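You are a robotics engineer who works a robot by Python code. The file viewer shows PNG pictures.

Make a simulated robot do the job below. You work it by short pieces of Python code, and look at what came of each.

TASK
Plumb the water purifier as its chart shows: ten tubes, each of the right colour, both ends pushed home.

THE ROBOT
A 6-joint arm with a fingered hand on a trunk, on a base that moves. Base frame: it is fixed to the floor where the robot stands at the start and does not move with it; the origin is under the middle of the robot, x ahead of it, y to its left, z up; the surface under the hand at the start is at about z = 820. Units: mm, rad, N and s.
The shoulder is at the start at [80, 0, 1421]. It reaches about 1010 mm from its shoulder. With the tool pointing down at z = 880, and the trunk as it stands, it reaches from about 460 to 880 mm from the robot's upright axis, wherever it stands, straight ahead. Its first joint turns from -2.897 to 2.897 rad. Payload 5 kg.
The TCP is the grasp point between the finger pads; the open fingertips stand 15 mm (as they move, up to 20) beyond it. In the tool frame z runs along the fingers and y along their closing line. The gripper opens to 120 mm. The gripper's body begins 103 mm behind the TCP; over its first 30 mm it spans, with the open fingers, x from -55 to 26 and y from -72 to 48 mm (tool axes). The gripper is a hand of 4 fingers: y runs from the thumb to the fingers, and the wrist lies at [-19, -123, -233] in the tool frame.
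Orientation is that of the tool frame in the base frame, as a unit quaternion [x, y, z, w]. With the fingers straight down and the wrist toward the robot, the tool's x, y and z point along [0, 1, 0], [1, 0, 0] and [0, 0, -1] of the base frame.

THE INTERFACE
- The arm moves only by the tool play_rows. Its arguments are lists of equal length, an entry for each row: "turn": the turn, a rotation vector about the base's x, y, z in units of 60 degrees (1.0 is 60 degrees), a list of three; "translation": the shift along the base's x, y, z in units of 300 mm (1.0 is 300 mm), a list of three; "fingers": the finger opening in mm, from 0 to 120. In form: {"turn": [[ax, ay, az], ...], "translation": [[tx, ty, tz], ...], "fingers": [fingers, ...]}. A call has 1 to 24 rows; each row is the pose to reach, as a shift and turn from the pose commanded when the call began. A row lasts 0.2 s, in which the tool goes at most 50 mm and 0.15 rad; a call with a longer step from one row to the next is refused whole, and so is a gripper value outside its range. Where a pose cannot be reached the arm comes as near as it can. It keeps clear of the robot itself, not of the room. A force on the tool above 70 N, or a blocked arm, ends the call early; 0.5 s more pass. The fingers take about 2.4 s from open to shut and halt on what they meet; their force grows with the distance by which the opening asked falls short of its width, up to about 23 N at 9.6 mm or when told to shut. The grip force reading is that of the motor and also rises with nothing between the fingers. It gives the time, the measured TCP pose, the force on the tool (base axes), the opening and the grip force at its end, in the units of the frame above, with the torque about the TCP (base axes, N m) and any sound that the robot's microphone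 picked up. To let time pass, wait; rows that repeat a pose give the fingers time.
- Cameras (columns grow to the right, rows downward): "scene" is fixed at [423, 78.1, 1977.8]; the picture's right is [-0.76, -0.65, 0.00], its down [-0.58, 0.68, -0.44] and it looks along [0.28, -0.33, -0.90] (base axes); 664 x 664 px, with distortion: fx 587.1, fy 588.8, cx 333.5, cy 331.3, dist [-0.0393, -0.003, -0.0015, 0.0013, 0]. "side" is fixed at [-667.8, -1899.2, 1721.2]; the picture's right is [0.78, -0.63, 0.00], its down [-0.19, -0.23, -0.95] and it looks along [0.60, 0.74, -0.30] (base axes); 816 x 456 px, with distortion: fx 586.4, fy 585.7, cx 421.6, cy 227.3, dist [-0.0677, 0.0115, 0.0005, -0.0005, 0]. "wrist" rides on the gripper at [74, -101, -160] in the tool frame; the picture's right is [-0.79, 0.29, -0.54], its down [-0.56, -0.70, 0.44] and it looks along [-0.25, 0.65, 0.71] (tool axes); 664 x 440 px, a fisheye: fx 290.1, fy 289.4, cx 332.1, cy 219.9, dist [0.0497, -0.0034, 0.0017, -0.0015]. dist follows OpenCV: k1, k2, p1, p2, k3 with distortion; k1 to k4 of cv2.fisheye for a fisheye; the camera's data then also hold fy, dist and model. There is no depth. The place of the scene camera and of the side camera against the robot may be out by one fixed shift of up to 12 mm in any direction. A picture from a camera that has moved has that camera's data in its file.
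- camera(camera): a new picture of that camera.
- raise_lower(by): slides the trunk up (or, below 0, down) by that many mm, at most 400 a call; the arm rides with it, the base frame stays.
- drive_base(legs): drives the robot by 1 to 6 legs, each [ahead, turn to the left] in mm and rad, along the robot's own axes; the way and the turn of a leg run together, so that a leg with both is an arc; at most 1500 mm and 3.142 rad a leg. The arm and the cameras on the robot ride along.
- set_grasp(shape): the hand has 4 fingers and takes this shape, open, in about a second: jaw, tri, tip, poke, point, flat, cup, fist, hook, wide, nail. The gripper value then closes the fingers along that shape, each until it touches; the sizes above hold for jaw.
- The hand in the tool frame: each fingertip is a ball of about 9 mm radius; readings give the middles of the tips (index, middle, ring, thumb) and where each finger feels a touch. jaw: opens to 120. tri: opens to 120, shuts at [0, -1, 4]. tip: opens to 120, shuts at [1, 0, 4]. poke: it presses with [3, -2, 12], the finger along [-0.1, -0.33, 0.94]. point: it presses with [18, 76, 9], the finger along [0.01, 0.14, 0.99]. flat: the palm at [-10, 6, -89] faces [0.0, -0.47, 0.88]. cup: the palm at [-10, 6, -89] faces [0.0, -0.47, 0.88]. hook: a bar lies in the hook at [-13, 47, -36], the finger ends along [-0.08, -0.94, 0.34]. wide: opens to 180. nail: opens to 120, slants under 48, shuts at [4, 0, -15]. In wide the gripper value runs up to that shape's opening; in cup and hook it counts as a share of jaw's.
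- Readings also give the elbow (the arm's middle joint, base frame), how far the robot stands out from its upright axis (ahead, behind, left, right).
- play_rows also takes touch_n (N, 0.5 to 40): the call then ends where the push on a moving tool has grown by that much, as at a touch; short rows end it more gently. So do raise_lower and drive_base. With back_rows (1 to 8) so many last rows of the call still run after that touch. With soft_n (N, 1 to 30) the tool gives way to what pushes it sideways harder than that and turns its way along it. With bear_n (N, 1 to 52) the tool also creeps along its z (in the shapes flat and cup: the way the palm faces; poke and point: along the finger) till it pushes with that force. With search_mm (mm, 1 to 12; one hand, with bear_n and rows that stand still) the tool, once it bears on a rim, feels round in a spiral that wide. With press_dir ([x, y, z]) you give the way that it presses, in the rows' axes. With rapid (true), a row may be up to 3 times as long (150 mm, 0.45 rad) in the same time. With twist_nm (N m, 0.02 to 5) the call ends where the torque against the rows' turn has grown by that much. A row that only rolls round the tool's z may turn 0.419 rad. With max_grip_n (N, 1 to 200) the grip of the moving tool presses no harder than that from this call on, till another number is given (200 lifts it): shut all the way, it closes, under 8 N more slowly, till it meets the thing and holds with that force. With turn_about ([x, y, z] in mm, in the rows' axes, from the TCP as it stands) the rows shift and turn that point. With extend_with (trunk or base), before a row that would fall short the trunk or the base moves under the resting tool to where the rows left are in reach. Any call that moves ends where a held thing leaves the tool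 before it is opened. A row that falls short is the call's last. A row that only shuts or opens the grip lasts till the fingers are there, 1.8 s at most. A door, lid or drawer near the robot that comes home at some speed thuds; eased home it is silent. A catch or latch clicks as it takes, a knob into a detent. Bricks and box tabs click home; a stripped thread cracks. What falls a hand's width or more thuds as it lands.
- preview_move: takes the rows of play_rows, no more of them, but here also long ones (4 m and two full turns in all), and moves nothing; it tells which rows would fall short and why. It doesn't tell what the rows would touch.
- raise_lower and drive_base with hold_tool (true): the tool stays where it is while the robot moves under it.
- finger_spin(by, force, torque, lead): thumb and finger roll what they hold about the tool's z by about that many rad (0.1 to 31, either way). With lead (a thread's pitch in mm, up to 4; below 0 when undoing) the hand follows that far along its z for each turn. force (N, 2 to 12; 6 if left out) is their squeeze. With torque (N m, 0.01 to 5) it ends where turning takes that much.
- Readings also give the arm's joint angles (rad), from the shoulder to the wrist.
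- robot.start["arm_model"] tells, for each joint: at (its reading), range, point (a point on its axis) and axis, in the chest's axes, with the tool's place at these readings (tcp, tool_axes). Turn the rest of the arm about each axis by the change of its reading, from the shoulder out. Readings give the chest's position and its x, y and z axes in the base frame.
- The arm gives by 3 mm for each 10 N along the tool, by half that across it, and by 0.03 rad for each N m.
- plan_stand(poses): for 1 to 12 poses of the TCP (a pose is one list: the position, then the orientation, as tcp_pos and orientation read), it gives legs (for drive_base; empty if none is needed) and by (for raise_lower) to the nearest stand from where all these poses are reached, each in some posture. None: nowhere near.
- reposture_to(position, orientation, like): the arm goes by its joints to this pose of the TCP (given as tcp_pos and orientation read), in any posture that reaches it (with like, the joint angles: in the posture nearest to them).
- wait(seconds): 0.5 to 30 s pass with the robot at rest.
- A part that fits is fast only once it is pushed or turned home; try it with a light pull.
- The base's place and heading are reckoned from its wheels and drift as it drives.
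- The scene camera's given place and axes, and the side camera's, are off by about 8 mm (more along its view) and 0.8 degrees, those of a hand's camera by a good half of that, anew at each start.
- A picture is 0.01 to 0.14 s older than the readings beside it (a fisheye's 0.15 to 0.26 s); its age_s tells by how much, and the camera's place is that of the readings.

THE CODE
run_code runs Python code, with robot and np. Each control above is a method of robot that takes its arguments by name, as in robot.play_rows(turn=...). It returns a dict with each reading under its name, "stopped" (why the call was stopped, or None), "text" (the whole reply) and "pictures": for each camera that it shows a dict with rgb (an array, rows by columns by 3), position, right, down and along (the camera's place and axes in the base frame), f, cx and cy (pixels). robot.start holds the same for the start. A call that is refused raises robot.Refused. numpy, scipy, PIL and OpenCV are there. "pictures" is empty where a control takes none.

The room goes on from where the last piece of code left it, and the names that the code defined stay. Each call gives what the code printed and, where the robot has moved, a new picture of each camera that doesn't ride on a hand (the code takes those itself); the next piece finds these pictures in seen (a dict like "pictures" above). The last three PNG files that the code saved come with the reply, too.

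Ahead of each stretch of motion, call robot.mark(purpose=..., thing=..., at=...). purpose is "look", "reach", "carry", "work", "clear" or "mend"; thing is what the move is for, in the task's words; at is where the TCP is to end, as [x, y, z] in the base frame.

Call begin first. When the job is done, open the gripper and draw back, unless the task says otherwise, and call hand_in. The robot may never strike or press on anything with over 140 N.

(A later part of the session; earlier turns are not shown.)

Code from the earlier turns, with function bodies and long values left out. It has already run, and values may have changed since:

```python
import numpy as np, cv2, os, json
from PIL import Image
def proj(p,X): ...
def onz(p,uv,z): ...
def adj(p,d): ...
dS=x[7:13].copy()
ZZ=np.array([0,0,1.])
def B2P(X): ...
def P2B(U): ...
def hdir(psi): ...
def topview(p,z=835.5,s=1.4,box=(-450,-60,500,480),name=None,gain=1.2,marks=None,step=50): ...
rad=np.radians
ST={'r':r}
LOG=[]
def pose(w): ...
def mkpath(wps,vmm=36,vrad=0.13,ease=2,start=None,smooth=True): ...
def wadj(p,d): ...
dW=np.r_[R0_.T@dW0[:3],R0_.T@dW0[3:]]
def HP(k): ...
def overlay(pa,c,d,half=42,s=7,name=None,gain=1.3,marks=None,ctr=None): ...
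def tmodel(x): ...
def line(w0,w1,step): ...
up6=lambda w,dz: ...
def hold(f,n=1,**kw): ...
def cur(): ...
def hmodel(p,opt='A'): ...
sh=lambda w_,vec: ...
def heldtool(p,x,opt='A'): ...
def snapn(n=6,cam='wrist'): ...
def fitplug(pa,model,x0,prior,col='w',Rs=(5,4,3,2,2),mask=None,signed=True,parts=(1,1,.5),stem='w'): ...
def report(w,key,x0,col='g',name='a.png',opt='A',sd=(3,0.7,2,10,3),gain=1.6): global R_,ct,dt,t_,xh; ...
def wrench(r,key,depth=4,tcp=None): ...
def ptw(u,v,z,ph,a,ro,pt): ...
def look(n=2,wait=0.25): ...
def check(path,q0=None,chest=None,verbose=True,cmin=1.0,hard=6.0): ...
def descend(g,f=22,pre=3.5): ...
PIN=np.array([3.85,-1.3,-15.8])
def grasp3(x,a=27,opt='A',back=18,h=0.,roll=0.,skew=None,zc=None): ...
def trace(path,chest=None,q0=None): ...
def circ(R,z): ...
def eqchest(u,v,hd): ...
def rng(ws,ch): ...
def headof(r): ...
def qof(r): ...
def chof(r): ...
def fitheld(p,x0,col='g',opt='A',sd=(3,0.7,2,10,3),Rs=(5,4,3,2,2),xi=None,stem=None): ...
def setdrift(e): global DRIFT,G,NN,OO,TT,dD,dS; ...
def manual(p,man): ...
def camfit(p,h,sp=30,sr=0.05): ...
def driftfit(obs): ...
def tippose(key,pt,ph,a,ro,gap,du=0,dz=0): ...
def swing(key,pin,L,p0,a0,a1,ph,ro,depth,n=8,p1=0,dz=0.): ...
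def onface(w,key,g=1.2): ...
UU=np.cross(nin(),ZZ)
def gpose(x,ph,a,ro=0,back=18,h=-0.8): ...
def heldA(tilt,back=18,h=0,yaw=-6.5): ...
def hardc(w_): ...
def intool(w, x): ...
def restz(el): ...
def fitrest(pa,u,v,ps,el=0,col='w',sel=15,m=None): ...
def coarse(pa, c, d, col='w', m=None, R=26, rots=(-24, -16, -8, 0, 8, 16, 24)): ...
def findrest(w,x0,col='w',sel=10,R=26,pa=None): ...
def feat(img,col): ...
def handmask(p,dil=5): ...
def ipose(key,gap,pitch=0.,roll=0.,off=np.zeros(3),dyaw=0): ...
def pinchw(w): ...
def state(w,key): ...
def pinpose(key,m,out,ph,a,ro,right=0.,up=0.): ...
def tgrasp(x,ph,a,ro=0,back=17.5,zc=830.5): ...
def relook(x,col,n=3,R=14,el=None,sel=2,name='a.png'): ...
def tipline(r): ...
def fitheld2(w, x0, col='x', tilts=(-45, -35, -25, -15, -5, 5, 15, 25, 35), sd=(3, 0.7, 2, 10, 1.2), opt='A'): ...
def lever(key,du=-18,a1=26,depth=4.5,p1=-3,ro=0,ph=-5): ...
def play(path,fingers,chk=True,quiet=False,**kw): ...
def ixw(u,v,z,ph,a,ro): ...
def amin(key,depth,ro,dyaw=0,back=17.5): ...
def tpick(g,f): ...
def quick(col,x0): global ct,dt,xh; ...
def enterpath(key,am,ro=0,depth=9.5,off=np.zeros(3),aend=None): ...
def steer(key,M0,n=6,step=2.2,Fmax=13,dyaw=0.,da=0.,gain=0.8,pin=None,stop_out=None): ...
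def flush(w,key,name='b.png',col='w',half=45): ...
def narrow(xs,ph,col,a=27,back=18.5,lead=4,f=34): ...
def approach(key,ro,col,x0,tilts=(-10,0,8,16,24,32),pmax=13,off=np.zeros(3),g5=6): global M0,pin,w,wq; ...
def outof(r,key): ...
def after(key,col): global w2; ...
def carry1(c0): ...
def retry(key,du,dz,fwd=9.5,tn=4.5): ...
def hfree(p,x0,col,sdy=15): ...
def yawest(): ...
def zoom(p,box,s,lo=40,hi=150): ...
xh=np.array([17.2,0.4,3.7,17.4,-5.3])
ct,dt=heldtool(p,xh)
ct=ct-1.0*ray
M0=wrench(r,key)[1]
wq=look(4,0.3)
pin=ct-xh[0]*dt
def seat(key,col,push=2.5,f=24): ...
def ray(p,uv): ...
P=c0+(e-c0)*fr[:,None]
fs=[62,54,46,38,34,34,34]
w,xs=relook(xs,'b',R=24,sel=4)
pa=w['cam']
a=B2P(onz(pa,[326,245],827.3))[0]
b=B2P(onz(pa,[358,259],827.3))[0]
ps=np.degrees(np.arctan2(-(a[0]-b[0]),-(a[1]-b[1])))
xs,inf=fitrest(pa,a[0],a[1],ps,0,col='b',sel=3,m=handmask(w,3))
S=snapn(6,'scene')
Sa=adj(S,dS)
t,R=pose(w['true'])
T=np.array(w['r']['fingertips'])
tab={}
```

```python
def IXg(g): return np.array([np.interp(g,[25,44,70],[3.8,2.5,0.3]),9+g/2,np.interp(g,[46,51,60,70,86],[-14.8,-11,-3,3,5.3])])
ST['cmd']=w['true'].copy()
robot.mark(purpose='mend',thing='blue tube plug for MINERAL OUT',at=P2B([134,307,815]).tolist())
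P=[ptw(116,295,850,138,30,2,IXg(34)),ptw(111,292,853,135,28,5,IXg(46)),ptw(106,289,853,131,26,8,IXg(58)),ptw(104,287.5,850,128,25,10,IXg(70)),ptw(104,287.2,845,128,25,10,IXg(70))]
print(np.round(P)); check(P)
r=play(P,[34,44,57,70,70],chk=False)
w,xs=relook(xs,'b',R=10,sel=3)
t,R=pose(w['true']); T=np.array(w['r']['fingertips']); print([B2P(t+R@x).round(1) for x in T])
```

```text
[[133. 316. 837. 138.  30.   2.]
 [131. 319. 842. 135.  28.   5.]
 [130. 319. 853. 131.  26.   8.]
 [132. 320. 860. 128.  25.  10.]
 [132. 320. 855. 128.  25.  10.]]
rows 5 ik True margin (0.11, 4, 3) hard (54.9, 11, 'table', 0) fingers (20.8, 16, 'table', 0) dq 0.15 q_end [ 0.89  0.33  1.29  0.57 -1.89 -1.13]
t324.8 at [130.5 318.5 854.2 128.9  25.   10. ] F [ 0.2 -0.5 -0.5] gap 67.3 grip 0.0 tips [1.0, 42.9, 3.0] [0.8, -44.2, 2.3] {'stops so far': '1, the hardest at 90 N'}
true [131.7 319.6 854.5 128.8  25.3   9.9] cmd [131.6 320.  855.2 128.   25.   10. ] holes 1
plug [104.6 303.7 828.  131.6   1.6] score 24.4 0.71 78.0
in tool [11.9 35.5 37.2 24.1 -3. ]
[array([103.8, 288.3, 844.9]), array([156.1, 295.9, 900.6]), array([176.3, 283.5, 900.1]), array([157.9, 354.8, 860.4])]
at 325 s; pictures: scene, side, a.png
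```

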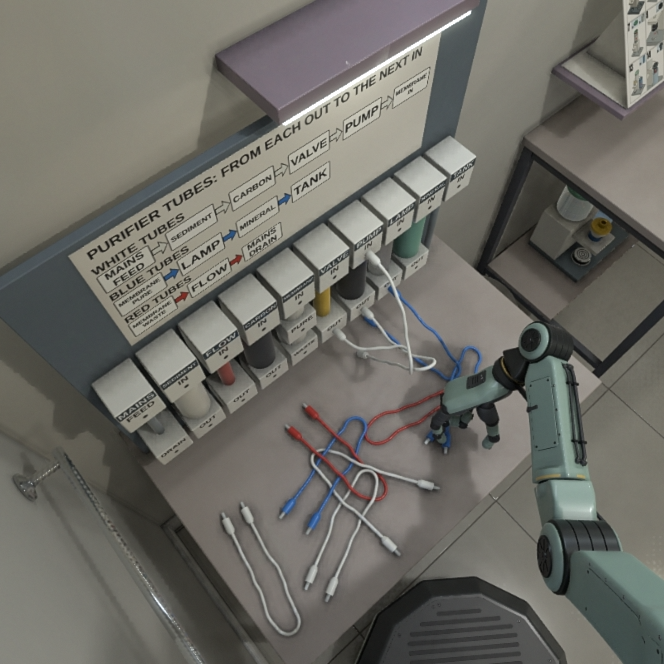

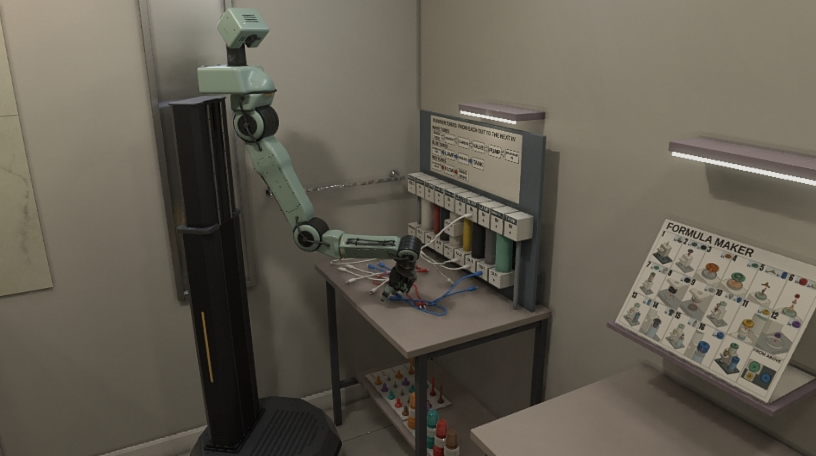

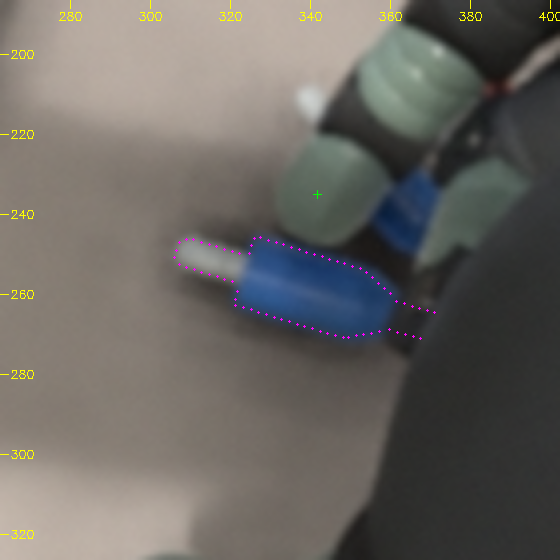

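```python
def rakenarrow(s,e,ph0,ph1,a1=31,z=832.6,g1=31):
    s=np.array(s,float); e=np.array(e,float); m=s+(e-s)*0.85
    a0=ptw(*s,z+6,ph0,25,10,IXg(70)); a2=ptw(*s,z,ph0,25,10,IXg(70))
    r=play(np.r_[line(cur(),a0,5),line(a0,a2,3)],70,touch_n=4,chk=False)
    if r['stopped']: raise RuntimeError('index landed on something')
    P=list(mkpath([ptw(*m,z,ph0+(ph1-ph0)*.5,26,8,IXg(70))],vmm=11,ease=1)); fs=[70]*len(P)
    gs=[65,60,55,50,45,38,g1]
    for i,g_ in enumerate(gs):
        k=(i+1)/len(gs); q=m+(e-m)*k; P.append(ptw(*q,z+2.0*min(1,2*k),ph0+(ph1-ph0)*(.5+.5*k),26+(a1-26)*k,8*(1-k),IXg(g_))); fs.append(g_)
    return play(P,fs,chk=False)
r=rakenarrow((102,285),(128,301),128,137)
w=look(3); t,R=pose(w['true']); T=np.array(w['r']['fingertips']); print([B2P(t+R@x).round(1) for x in T])
xs=findrest(w,[128,326,827.3,145,0],col='b',R=14,sel=3); print(intool(w,xs)); ST['cmd']=w['true']
overlay(w['cam'],*tmodel(xs),name='a.png',gain=1.5,half=70,s=4);
```

```text
t326.0 at [129.1 316.6 843.6 128.   25.2  10. ] F [ 0.5  0.3 -0.3] gap 70.8 grip 0.1 tips [-0.1, 44.2, 4.1] [-0.5, -45.3, 1.6] {'stops so far': '1, the hardest at 90 N'}
t328.7 at [142.2 320.5 820.3 136.9  30.6  -0.1] F [1.4 0.  4.7] gap 27.2 grip 0.0 tips [4.4, 18.0, -18.4] [3.8, -17.3, -18.9] touch [[-1.7, 10.5, -10.8], None, None, None] {'stops so far': '1, the hardest at 90 N'}
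true [143.6 321.  821.2 136.8  30.5  -0.3] cmd [142.7 321.2 820.2 137.   31.    0. ] holes 1
[array([134.3, 304.7, 839.4]), array([175.9, 293.3, 870.5]), array([194.8, 279.4, 866.7]), array([160.6, 328.3, 839.3])]
plug [132.6 326.4 828.1 152.7   1.6] score 23.9 0.83 83.0
[ 13.8   9.3   9.2  28.7 -15.8]
at 329 s; pictures: scene, side, a.png
```

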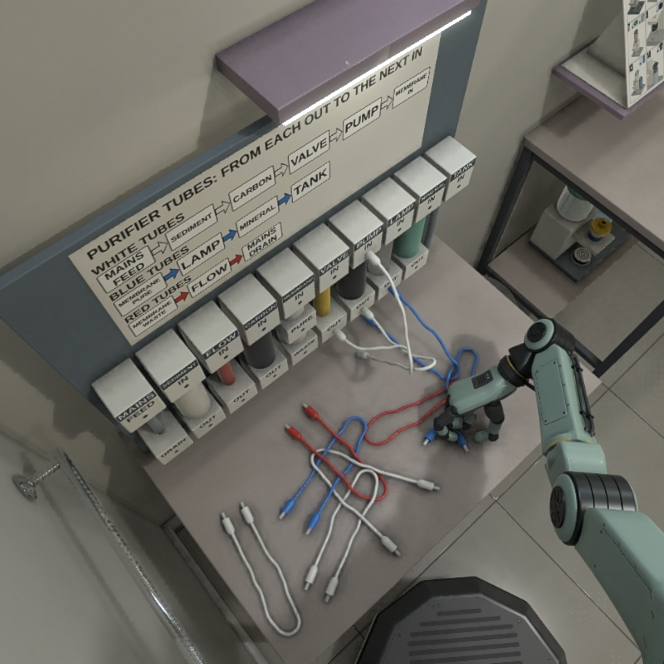

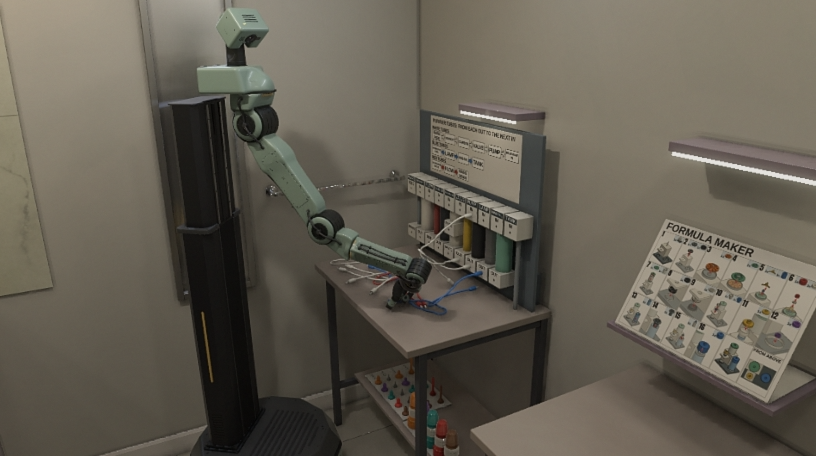

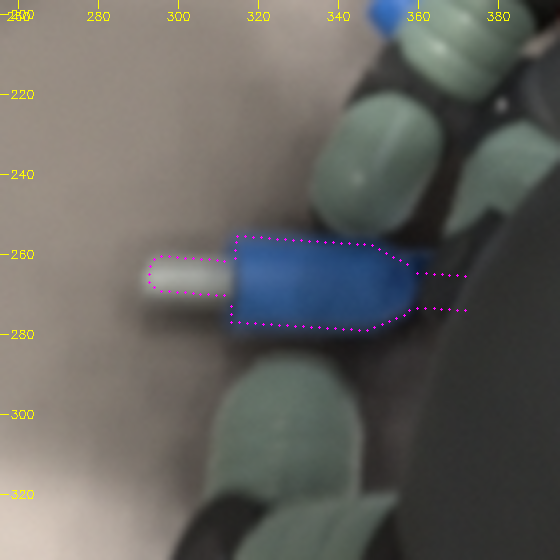

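```python
robot.mark(purpose='reach',thing='blue tube plug for MINERAL OUT',at=P2B([137,312,815]).tolist())
g=sh(tgrasp(xs,141,31,back=17.5),3.5*hdir(rad(141+90))); print(g.round(1),cur().round(1))
r=play([cur()*0.4+0.6*up6(g,3),up6(g,2.5)],30,chk=False)
r=play(line(cur(),up6(g,-5),1.4),30,touch_n=2.5,chk=False)
print(r['stopped'],r.get('touch'))
w=look(2); xs=findrest(w,xs,col='b',R=8,sel=3); print(intool(w,xs)); t,R=pose(w['true']); T=np.array(w['r']['fingertips']); print([B2P(t+R@x).round(1) for x in T])
overlay(w['cam'],*tmodel(xs),name='a.png',gain=1.5,half=70,s=4);
```

```text
[139.3 316.  815.  141.   31.    0. ] [143.6 321.  821.2 136.8  30.5  -0.3]
t329.9 at [140.2 315.2 822.2 140.6  30.5  -0.5] F [4.4 2.3 9.9] gap 30.5 grip 0.0 tips [4.3, 23.9, -14.7] [3.4, -26.0, -16.1] {'stops so far': '1, the hardest at 90 N'}
t331.0 at [141.5 313.4 820.4 140.3  29.6  -0.9] F [-0.1  2.8  7.1] gap 31.0 grip 0.1 tips [2.9, 24.7, -14.6] [3.4, -26.0, -16.1] touch [[-2.1, 18.7, -9.6], None, None, None] STOP stopped in row 3: the force on the tool changed by as much as was asked; the commanded pose now lies on the ro {'stops so far': '1, the hardest at 90 N'}
stopped in row 3: the force on the tool changed by as much as was asked; the commanded pose now lies on the row's line, as far along as the tool got [[-2.1, 18.7, -9.6], None, None, None]
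true [143.2 313.4 820.6 140.5  29.5  -1. ] cmd [141.5 313.4 820.4 140.3  29.6  -0.9] holes 1
plug [134.  318.3 828.5 163.1   2.8] score 21.5 0.84 92.0
[ 10.4   9.5   8.6  26.  -22.4]
[array([127.3, 294.3, 835.2]), array([170.3, 288.2, 862.8]), array([189.4, 272.4, 859.9]), array([166.7, 326.3, 835.8])]
at 331 s; pictures: scene, side, a.png
```

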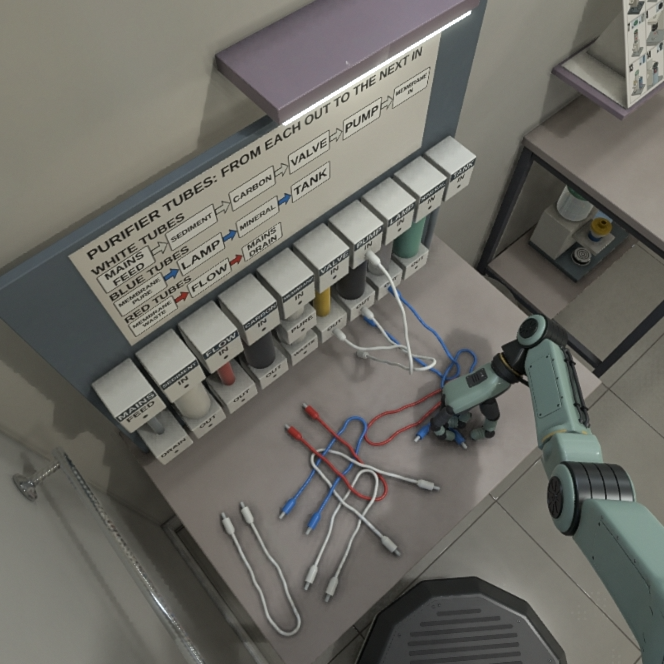

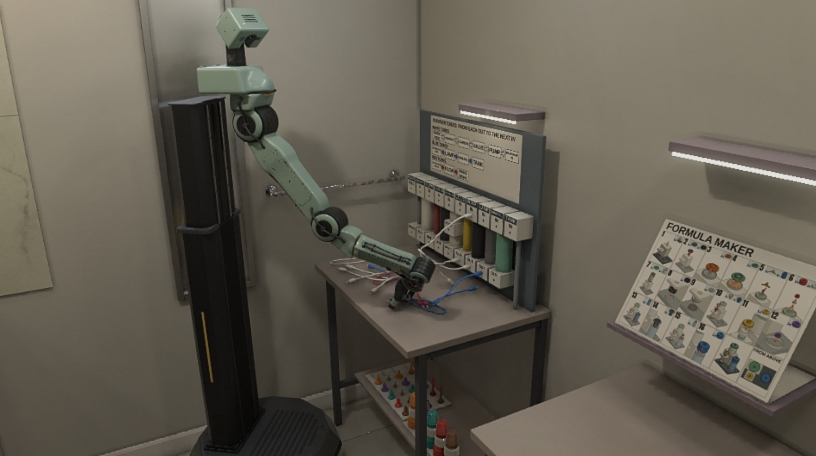

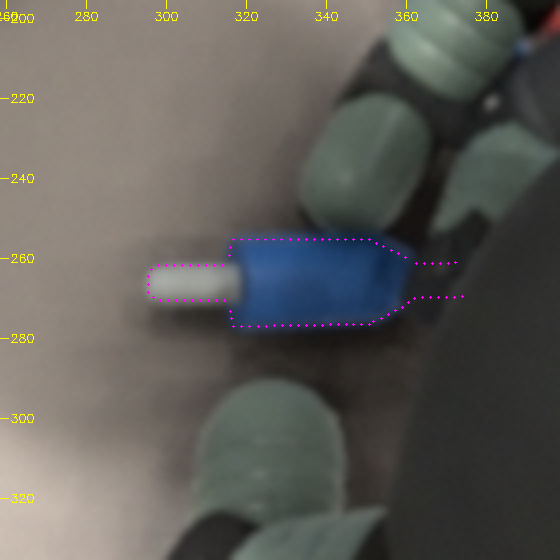

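```python
ST['cmd']=w['true'].copy()
P=[ptw(146,310,836,142,26,0,PIN),ptw(145,309,835,143,22,0,PIN),ptw(144.5,308.5,834,143,22,0,PIN)]
r=play(P,31,chk=False)
w=look(2); xs=findrest(w,[130,322,827.3,153,0],col='b',R=10,sel=3); print(intool(w,xs)); t,R=pose(w['true']); T=np.array(w['r']['fingertips']); print([B2P(t+R@x).round(1) for x in T])
overlay(w['cam'],*tmodel(xs),name='a.png',gain=1.5,half=70,s=4);
S=snapn(6,'scene'); Sa=adj(S,dS); topview(Sa,z=828,s=4,box=(30,180,280,380),name='b.png');
```

```text
t332.2 at [139.6 309.2 817.  143.   22.8   0.4] F [1.1 0.  1.8] gap 30.2 grip 0.1 tips [2.6, 24.1, -14.7] [3.4, -26.0, -16.1] touch [[-1.3, 17.0, -12.7], None, None, None] {'stops so far': '1, the hardest at 90 N'}
true [138.7 309.7 817.  142.8  22.7   0.3] cmd [142.  309.6 817.9 143.   22.    0. ] holes 2
plug [130.7 316.8 827.9 166.8   1.1] score 23.7 0.89 92.0
[ 10.5   7.6   5.5  21.6 -24. ]
[array([121.4, 292.4, 831.5]), array([160.8, 286.9, 863.4]), array([178. , 270. , 864.9]), array([161.2, 322.9, 833.3])]
at 332 s; pictures: scene, side, a.png, b.png
```

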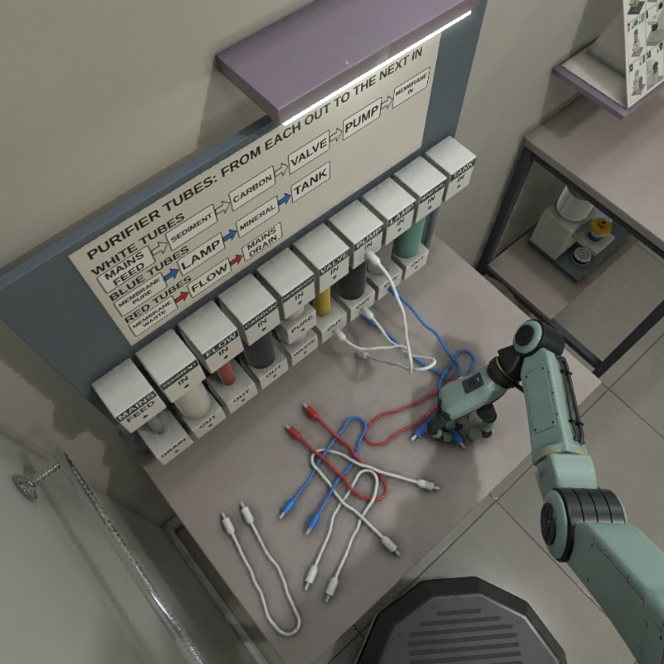

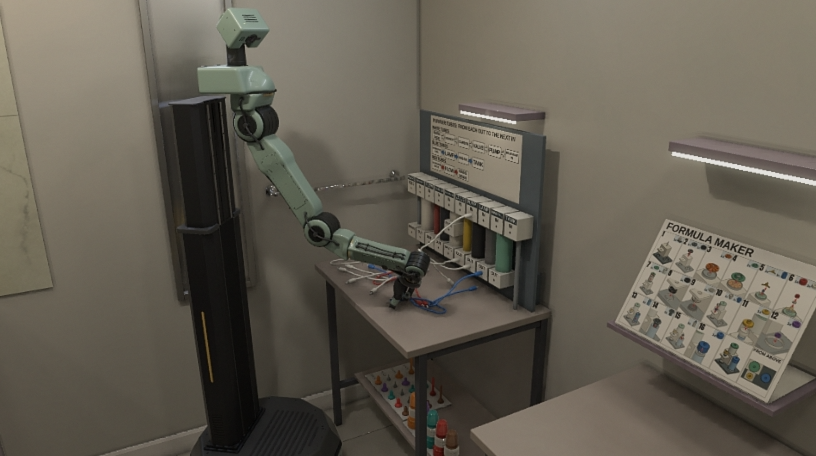

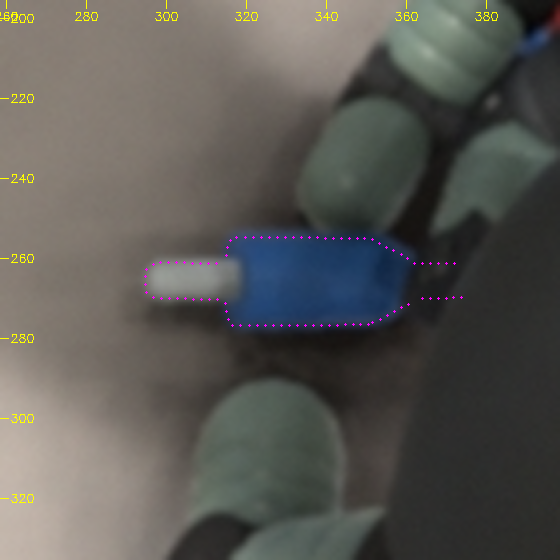

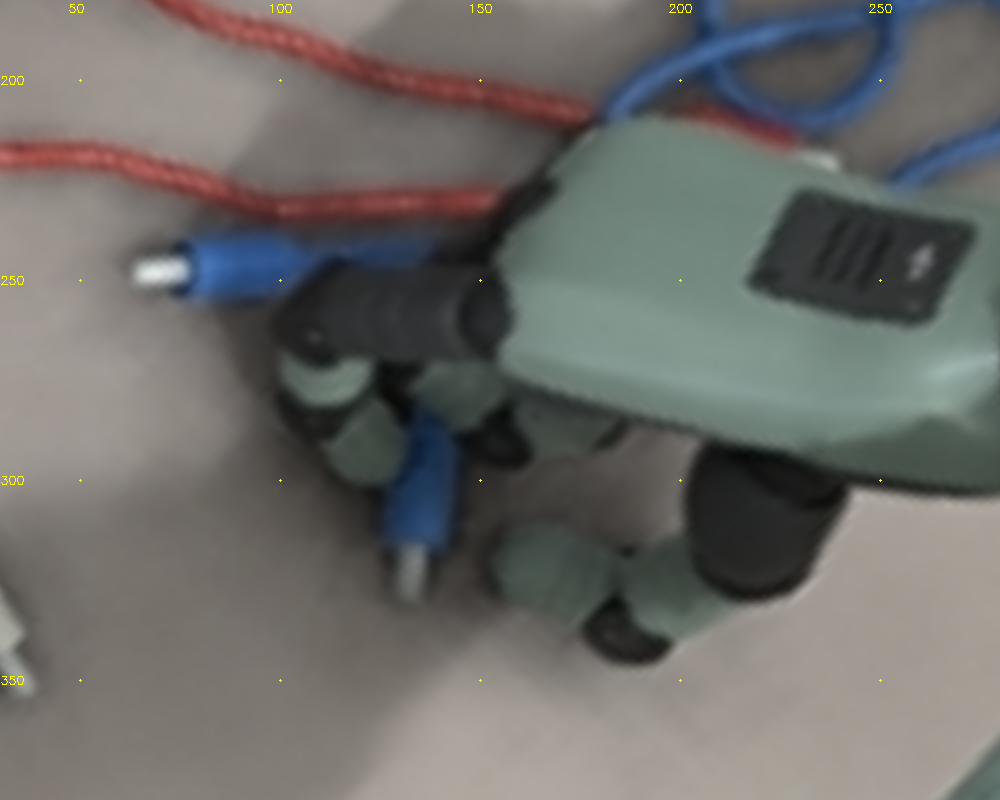

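```python
ST['cmd']=w['true'].copy(); ix=np.array(w['r']['fingertips'][0])
g=ptw(121.4,292.4,831.5,153,24,0,ix); print(g.round(1)); check([g])
P=[(cur()+g)/2,g]+line(g,up6(g,-6),1.4).tolist()
r=play(P,29,touch_n=2.5,chk=False); print(r['stopped'],r.get('touch'))
w=look(2,0.05); xs=findrest(w,[130,318,827.3,167,0],col='b',R=8,sel=3); print(intool(w,xs)); t,R=pose(w['true']); T=np.array(w['r']['fingertips']); print([B2P(t+R@x).round(1) for x in T])
overlay(w['cam'],*tmodel(xs),name='a.png',gain=1.5,half=70,s=4);
```

```text
[141.2 306.6 817.  153.   24.    0. ]
rows 1 ik True margin (0.17, 4, 0) hard (44.1, 11, 'table', 0) fingers (2.0, 14, 'table', 0) dq 0.19 q_end [ 0.86  0.56  0.76  0.55 -1.84 -1.68]
t333.7 at [142.6 306.6 818.2 152.9  23.9   0.4] F [ 0.6 -0.4  1.9] gap 29.3 grip 0.1 tips [4.1, 23.8, -14.9] [3.4, -25.4, -16.2] touch [[-1.6, 17.0, -14.0], None, None, None] STOP stopped in row 5: the force on the tool changed by as much as was asked; the commanded pose now lies on the ro {'stops so far': '1, the hardest at 90 N'}
stopped in row 5: the force on the tool changed by as much as was asked; the commanded pose now lies on the row's line, as far along as the tool got [[-1.6, 17.0, -14.0], None, None, None]
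true [142.9 307.  817.3 152.8  23.8   0.2] cmd [142.6 306.6 818.2 152.9  23.9   0.4] holes 2
plug [137.5 315.7 827.8 178.7   1. ] score 24.3 0.71 92.0
[ 10.8   6.8   5.7  22.8 -25.9]
[array([122.8, 294.1, 832.5]), array([161.2, 280. , 863.1]), array([176.6, 260.5, 864.1]), array([167. , 315.5, 833.6])]
at 334 s; pictures: scene, side, a.png
```

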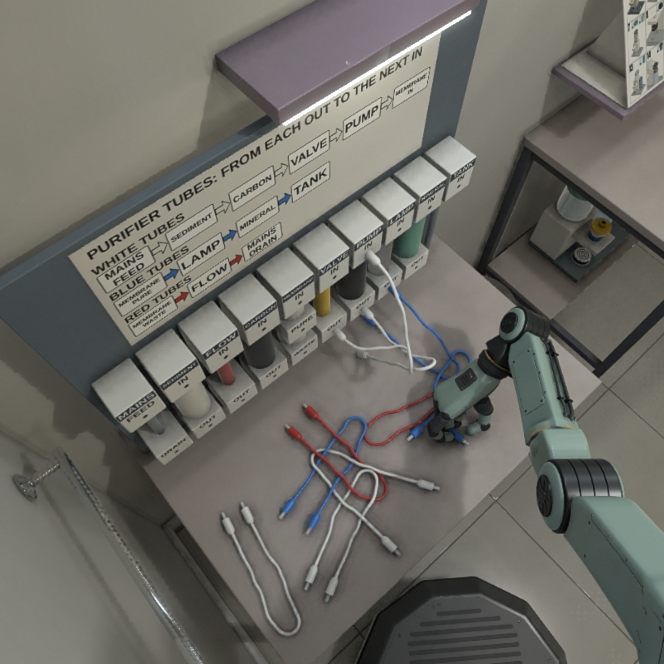

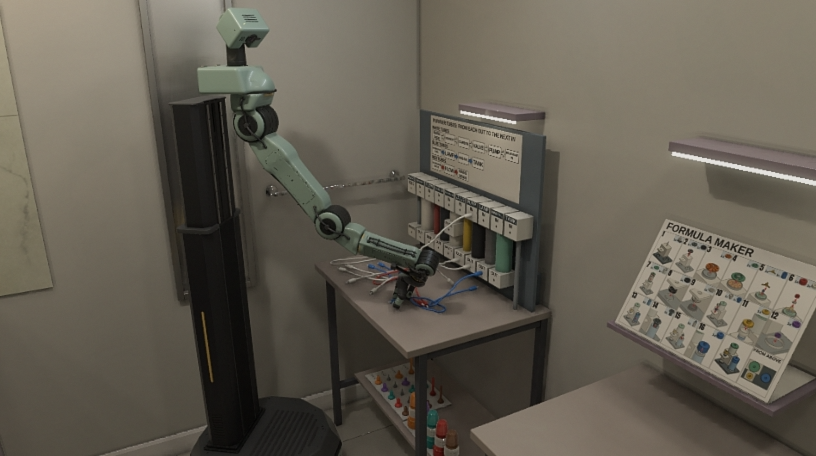

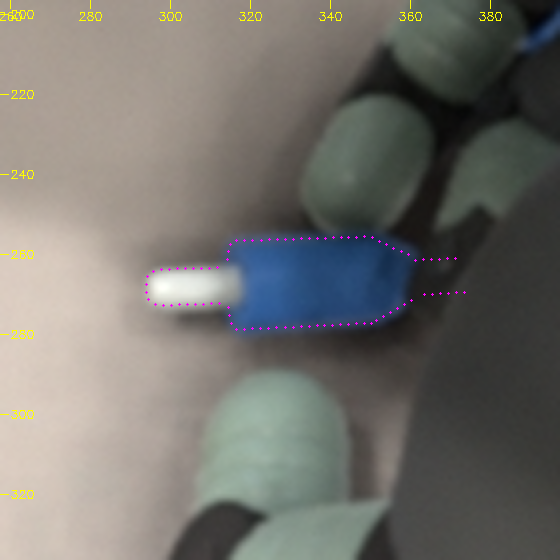

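```python
ST['cmd']=w['true'].copy(); ix=np.array(w['r']['fingertips'][0])
g=ptw(124,296,833.5,147,17,0,ix)
r=play([(cur()+g)/2,g],29,chk=False)
w=look(2,0.1); xs=findrest(w,[133,320,827.3,162,0],col='b',R=12,sel=3); print(intool(w,xs)); t,R=pose(w['true']); T=np.array(w['r']['fingertips']); print([B2P(t+R@x).round(1) for x in T])
overlay(w['cam'],*tmodel(xs),name='a.png',gain=1.5,half=70,s=4);
S=snapn(6,'scene'); Sa=adj(S,dS); topview(Sa,z=828,s=4,box=(30,160,330,380),name='b.png');
```

```text
t334.6 at [142.8 308.9 818.1 147.4  17.2   0.1] F [ 0.3 -0.1 -1.1] gap 28.8 grip 0.0 tips [4.1, 23.8, -14.9] [3.4, -25.4, -16.2] {'stops so far': '1, the hardest at 90 N'}
true [142.6 307.2 817.8 147.4  17.3  -0. ] cmd [143.7 309.3 818.1 147.   17.    0. ] holes 2
plug [130.1 316.9 827.8 157.4   0.9] score 25.5 0.83 95.0
[14.5  9.1  6.5 16.4 -9.9]
[array([122.8, 293.9, 833.2]), array([160.5, 286.7, 866.9]), array([176.3, 268.8, 870.4]), array([164.9, 319.5, 834.3])]
at 335 s; pictures: scene, side, a.png, b.png
```

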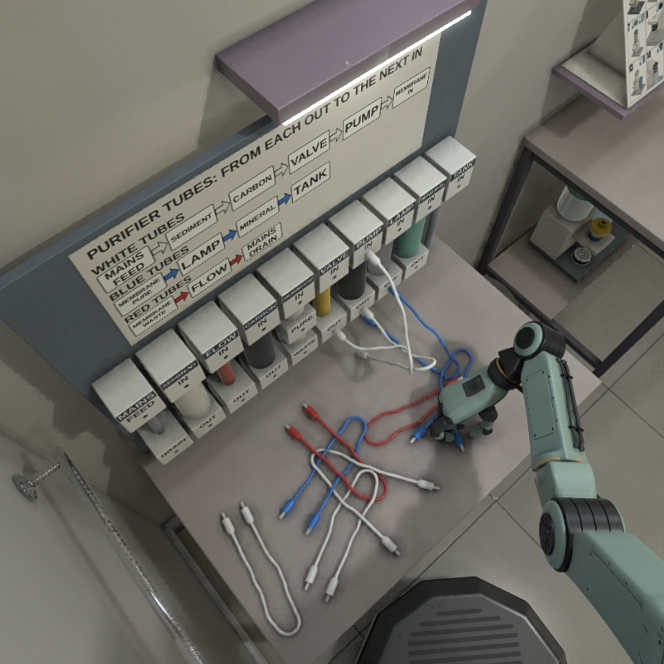

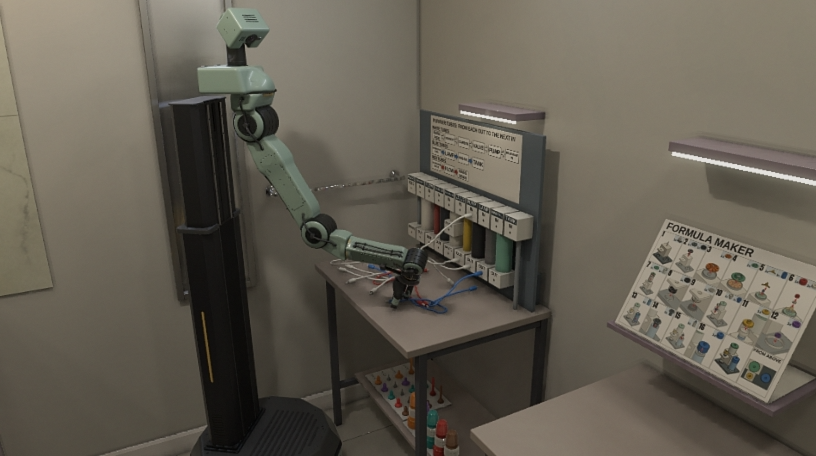

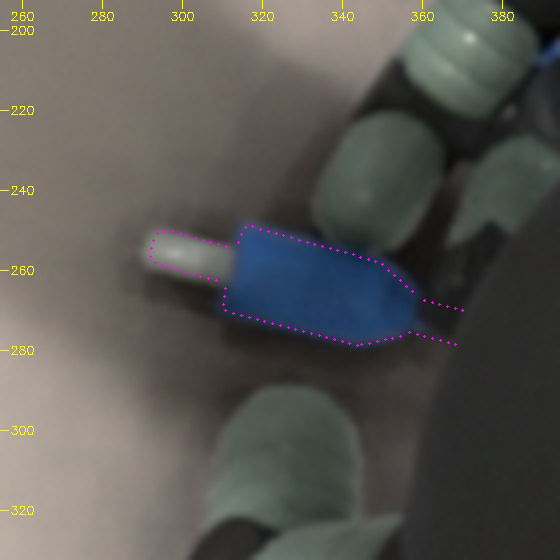

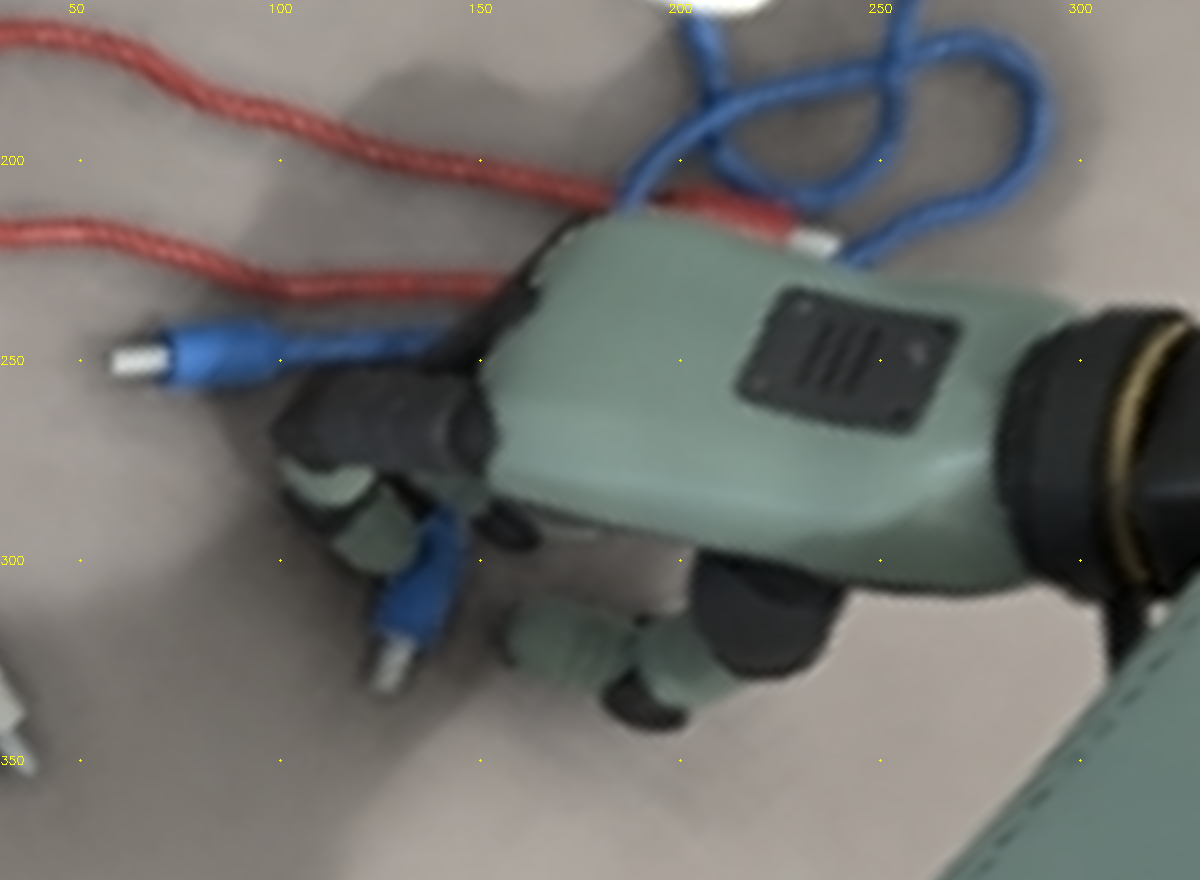

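```python
ST['cmd']=w['true'].copy()
g=sh(tgrasp(xs,148,17,back=17.5),5.5*hdir(rad(148+90))); print(g.round(1),cur().round(1))
r=play([up6(g,2.8)]+line(up6(g,2.8),up6(g,-5),1.4).tolist(),26,touch_n=2.5,chk=False); print(r['stopped'],r.get('touch'))
t,R=pose(cur()); print([B2P(t+R@x).round(1) for x in np.array(r['fingertips'])[[0,3]]])
r=hold(0,1,bear_n=3,press_dir=[0,0,-1],max_grip_n=200); ST['cmd']=None
w=look(2,0.05); x,inf=hfree(w,[17.5,0.3,1,17,-10],'b'); report(w,'MIN_B',x,col='b');
```

```text
[139.9 303.8 814.3 148.   17.    0. ] [142.6 307.2 817.8 147.4  17.3  -0. ]
t336.3 at [139.5 304.9 814.2 147.8  17.2   0.2] F [ 0.  -1.3  2. ] gap 26.8 grip 0.1 tips [4.2, 21.8, -15.4] [3.4, -22.5, -16.5] touch [None, None, None, [-1.0, -16.1, -6.3]] STOP stopped in row 5: the force on the tool changed by as much as was asked; the commanded pose now lies on the ro {'stops so far': '1, the hardest at 90 N'}
stopped in row 5: the force on the tool changed by as much as was asked; the commanded pose now lies on the row's line, as far along as the tool got [None, None, None, [-1.0, -16.1, -6.3]]
[array([121.3, 292.8, 830.1]), array([159.3, 315.5, 831. ])]
t338.4 at [139.9 304.8 812.7 147.9  17.2   0.1] F [-2.2  1.1  6. ] gap 8.6 grip 23.3 tips [5.6, 10.2, -15.0] [4.3, -16.3, -16.3] touch [[4.0, 5.6, -13.7], None, None, [4.9, -9.5, -14.4]] {'stops so far': '1, the hardest at 90 N'}
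true [139.8 305.1 812.8 147.8  17.3   0. ] cmd [139.9 304.8 812.7 147.9  17.2   0.1] holes 2
[ 18.9   0.1  -0.1  14.7 -10.2] 0.73 80.0 [0.3 0.4 0.7 5.1 2.8]
held [ 19.2   -0.08  -0.42  14.62 -10.1 ] 0.7 84.0 | tip-hole (u,v,z) [-181.4  344.1  -78.6] yaw,pitch -21.4 2.6
at 338 s; pictures: scene, side, a.png
```

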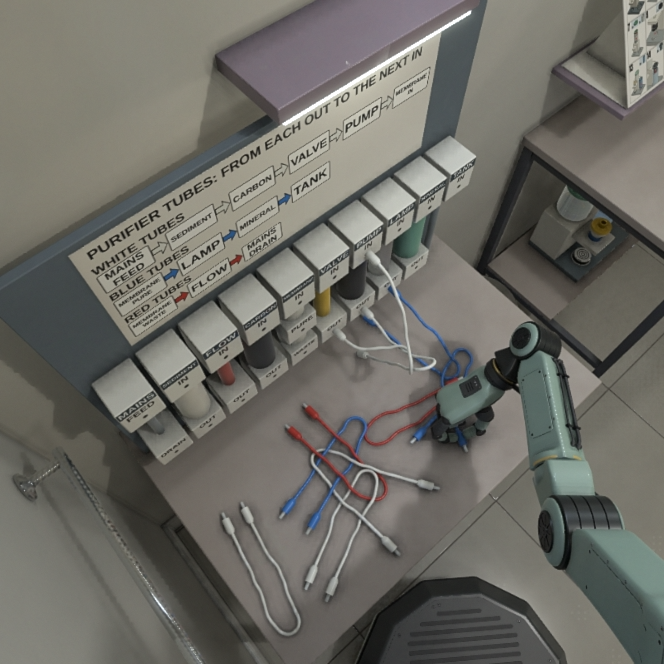

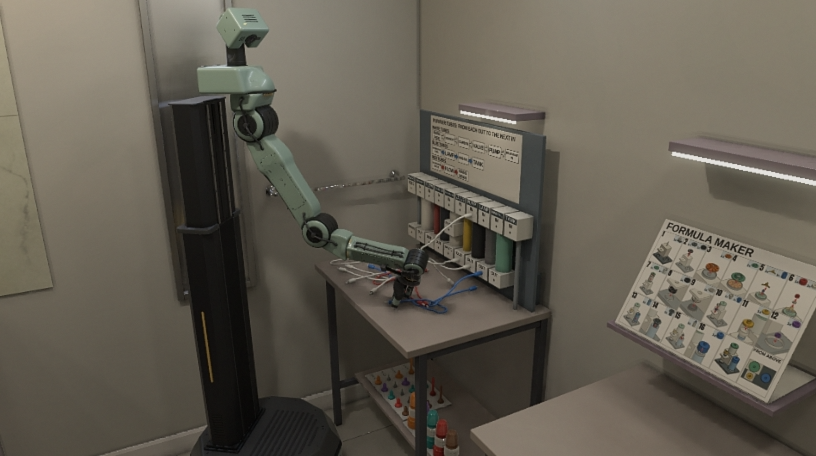

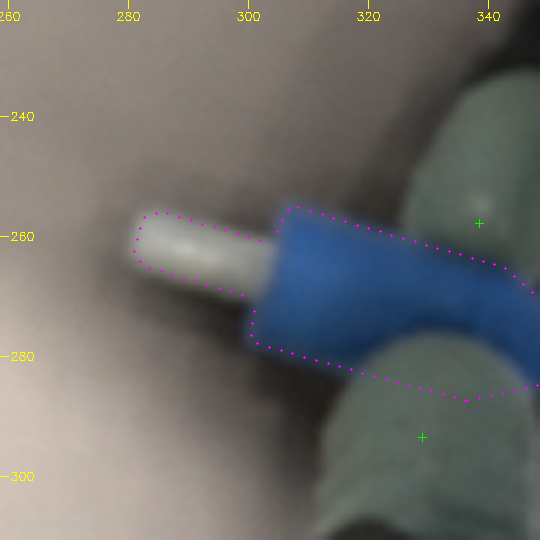

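```python
ST['cmd']=w['true'].copy(); T=np.array(w['r']['fingertips']); m_=(T[0]+T[3])/2
t,R=pose(w['true']); p0=B2P(t+R@m_); print(p0.round(1))
e=(p0[0]-25,p0[1]+33)
P=[ptw(p0[0]-3,p0[1]+4,p0[2]+5,147,18,0,m_),ptw(p0[0]-12,p0[1]+16,p0[2]+6,144,19,0,m_),ptw(p0[0]-21,p0[1]+28,p0[2]+4.5,141,19,0,m_),ptw(*e,p0[2]+2.2,140,18,0,m_)]
check(P)
r=play(P,0,chk=False); r=hold(14,1)
P=[ptw(*e,p0[2]+2.6,140,23,0,m_),ptw(e[0]-0.6,e[1]+0.8,p0[2]+2.6,140,27.5,0,m_)]
r=play(P,14,chk=False)
w=look(2,0.05); xs=findrest(w,[e[0]-9,e[1]+16,827.3,148,0],col='b',R=8,sel=3); print(intool(w,xs)); t,R=pose(w['true']); T=np.array(w['r']['fingertips']); print([B2P(t+R@x).round(1) for x in T])
overlay(w['cam'],*tmodel(xs),name='a.png',gain=1.5,half=70,s=4);
```

```text
[142.3 306.8 829.2]
rows 4 ik True margin (0.16, 4, 1) hard (49.3, 11, 'table', 3) fingers (0.6, 14, 'table', 3) dq 0.08 q_end [ 0.93  0.27  1.25  0.64 -1.84 -1.48]
t339.6 at [114.4 338.5 813.1 140.   17.9   0. ] F [ 0.3 -1.3  0.7] gap 8.0 grip 17.7 tips [4.6, 10.7, -15.5] [4.3, -16.3, -16.3] touch [[4.1, 4.7, -13.9], None, None, [4.6, -9.0, -14.9]] {'stops so far': '1, the hardest at 90 N'}
t340.8 at [114.8 338.3 812.9 140.1  18.   -0.1] F [ 0.6 -0.7  0.5] mean [-0.3 -0.   1. ] gap 15.8 grip 0.0 tips [5.0, 14.4, -16.0] [4.4, -20.1, -17.0] {'stops so far': '1, the hardest at 90 N'}
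t341.7 at [113.1 339.7 815.5 140.1  27.2  -0.2] F [ 0.3 -1.   0.6] gap 13.3 grip 0.0 tips [5.0, 14.4, -16.0] [3.8, -19.4, -16.7] {'stops so far': '1, the hardest at 90 N'}
true [112.6 340.5 814.8 139.9  27.4  -0.2] cmd [112.6 340.8 815.6 140.   27.5   0. ] holes 2
plug [106.9 354.1 827.9 150.3   1.3] score 22.6 0.83 90.0
[ 18.2   0.2   3.1  26.1 -10.4]
[array([103.6, 329. , 831.3]), array([141.5, 309.2, 872. ]), array([158.1, 294.3, 869.2]), array([130.3, 349.7, 831.3])]
at 342 s; pictures: scene, side, a.png
```

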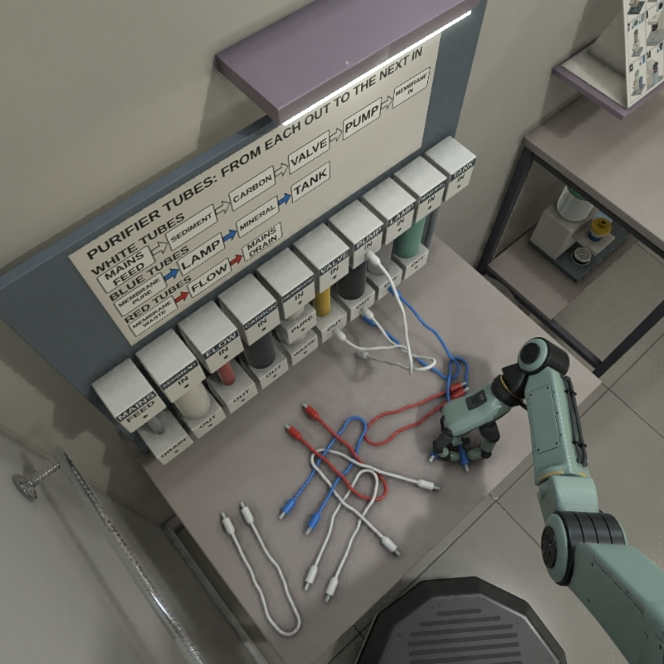

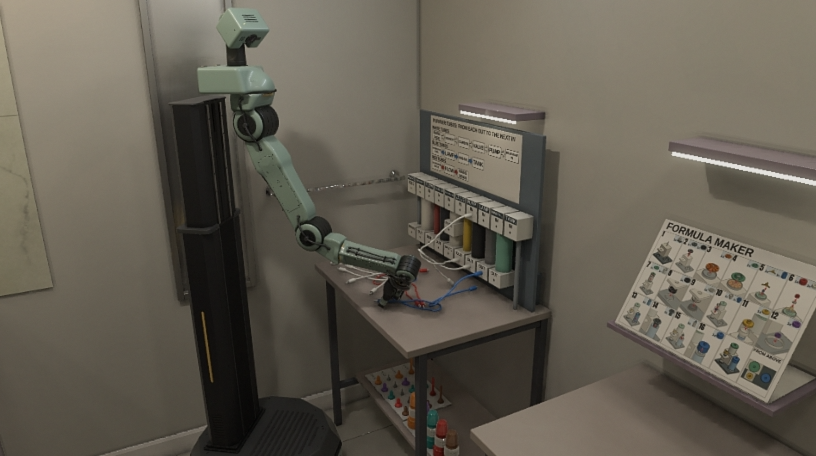

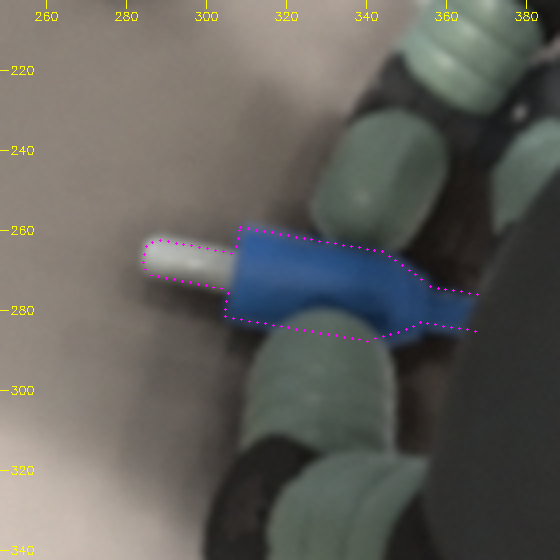

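```python
def estheld(p,x0,col,yaw0=None,sdy=5.,verbose=True):
    pa=wadj(p,dW); f=hmodel(p); r=p['r']; T=np.array(r['fingertips']); my=(T[0,1]+T[3,1])/2; y0=0.5*(my+0.4)+0.5*(-2.15)
    tc=r.get('touch')
    if tc and tc[0] and tc[3]: y0=0.7*y0+0.3*(tc[0][1]+tc[3][1])/2
    h0=np.interp(r['finger_gap'],[3.8,4.9,5.5,7,8.3],[5.2,3.3,2.4,1.2,0.3])
    xp=np.array([x0[0],y0-my,h0,x0[3],-8.5 if yaw0 is None else yaw0]); best=None; m=handmask(p,3)
    for dyw in (-3,0,3):
        xi=np.array(x0,float); xi[3]+=1.6*dyw; xi[4]+=dyw
        x,inf=fitplug(pa,f,xi,lambda x:1.5*(x-xp)/np.array([4,0.5,1.6,25,sdy]),col=col,stem='g',mask=m,Rs=(4,3,2,2),parts=(.7,1,.0))
        best=(best or [])+[(x,inf)]
    sc=np.array([i['W']*max(0.05,1-i['rms']**2/1.5) for _,i in best]); k=sc>0.9*sc.max()
    x=np.mean([b[0] for b,kk in zip(best,k) if kk],0); inf=best[int(sc.argmax())][1]
    if verbose: print('held',x.round(1),'yaws',[round(b[0][4],1) for b in best],inf['rms'],inf['W'],'tl',round(tipline(r),1),'gap',r['finger_gap'],'grip',r['grasp_force'])
    return x,inf
def tipoff(key,p=None):
    t,R=pose(cur() if p is None else p); D=R@dt; return (B2P(t+R@(ct+13.8*dt))-B2P(HP(key))).round(1),round(D@UU*57.3,1),round(D[2]*57.3,1)
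def aent(key,ro,depth=2.5,lim=5.5):
    for p in np.arange(0,20,1.):
        if hardc(ipose(key,-depth,p,ro))>lim: return p
    return 20.
def meas(key,col,x0,tilts=None,n=2,yaw0=None,sdy=5.,wait=0.2):
    global xh,ct,dt,pin
    w=look(n,wait)
    if tilts is not None:
        s,x0=fitheld2(w,x0,col=col,tilts=tilts)
        if s<7: print('weak outline',s)
    xh,inf=estheld(w,x0,col,yaw0,sdy); ct,dt=heldtool(w,xh); pin=ct-xh[0]*dt
    return w
def shot(w,key,name='a.png',gain=1.6):
    pa=wadj(w,dW); c,d=hmodel(w)(xh); th=np.linspace(0,6.28,12,endpoint=False)
    ring=proj(w['cam'],HP(key)+3.2*np.outer(np.cos(th),UU)+3.2*np.outer(np.sin(th),ZZ)); m=np.round(proj(pa,c+8*d)[0]).astype(int)
    im=overlay(pa,c,d,half=55,s=5,gain=gain,ctr=m)
    for q in ring: cv2.circle(im,tuple(np.round((q-m+55+.5)*5-.5).astype(int).tolist()),1,(0,255,255),-1)
    if name: Image.fromarray(im).save(name)
    return im
def near(key,ro,col,x0,tilts=(0,8,16,24,32),g5=5.5,pmax=13,pmin=2):
    global w,wq,M0,PE
    w=meas(key,col,x0,tilts); ST['cmd']=w['true'].copy(); y1=xh[4]; print('tip',tipoff(key))
    p=max(pmin,aent(key,ro))
    if p>pmax: shot(w,key); raise RuntimeError(f'pitch {p}')
    a1=ipose(key,g5,p,ro,off=-(g5+0.5)*np.tan(rad(p))*ZZ); r=play(mkpath([a1],vmm=14,ease=1),0,quiet=True)
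    M0=np.mean([wrench(l,key)[1] for l in LOG[-2:]],0)
    wq=meas(key,col,xh,yaw0=y1,sdy=2.5)
    c=cur(); d=wq['true']-c; rd=np.r_[B2P(r['tcp_pos']),c[3:]]; c[:3]+=d[:3]*0.6; c[3:]+=d[3:]*0.5; ST['cmd']=c
    PE=max(pmin,aent(key,ro)); print('tip',tipoff(key),'entry pitch',PE)
    Image.fromarray(np.hstack([shot(w,key,None),shot(wq,key,None)])).save('a.png')
def enter(key,ro,off=np.zeros(3),tn=6):
    a1,pth=enterpath(key,xh[3]+PE,ro,off=off); pth=np.r_[line(cur(),a1,2.2),pth]
    if min(hardc(x) for x in pth)<3: raise RuntimeError('clearance')
    robot.mark(purpose='work',thing=NAME(key),at=P2B(pth[-1][:3]).tolist())
    r=play(pth,0,touch_n=tn,chk=False); F,M=wrench(r,key); o=outof(r,key); print('F',F,'M',M-M0,'out',o,'depth',round(xh[0]+13.8-o,1)); return xh[0]+13.8-o
FULL=dict(MAINS='MAINS',SED='SEDIMENT',FLOW='FLOW',CARB='CARBON',MEM='MEMBRANE',VALVE='VALVE',PUMP='PUMP',LAMP='LAMP',MIN='MINERAL',TANK='TANK')
def NAME(key):
    sp={'MAINS_T':'MAINS FEED','MAINS_B':'MAINS DRAIN','MEM_M':'MEMBRANE PURE','MEM_B':'MEMBRANE WASTE'}
    m,s=key.split('_'); return 'tube end into '+sp.get(key,FULL[m]+(' IN' if s=='T' else ' OUT'))
S=snapn(6,'scene'); Sa=adj(S,dS); topview(Sa,z=828,s=2.5,box=(0,-40,450,420),name='b.png')
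key='MIN_B'; ct,dt=heldA(22,18.2,2,-10); xh=np.array([18.2,.3,2,22,-10]); RO=15
e=ipose(key,24,8,RO,off=-3*ZZ); c0=cur()
wps=[sh(c0,12*ZZ),[150,335,860,128,38,0],[270,290,900,90,44,3],[350,190,925,35,44,8],[335,95,905,0,38,12],e]
pth=mkpath(wps,vmm=36,vrad=0.14); check(pth); print(len(pth),e.round(0))
```

```text
rows 22 ik True margin (0.08, 4, 1) hard (42.6, 0, 'front', 21) fingers (11.0, 14, 'table', 0) dq 0.27 q_end [ 0.66  0.63  0.91 -0.26 -1.03  1.49]
22 [310.  45. 888.  -8.  28.  16.]
at 342 s; pictures: b.png
```

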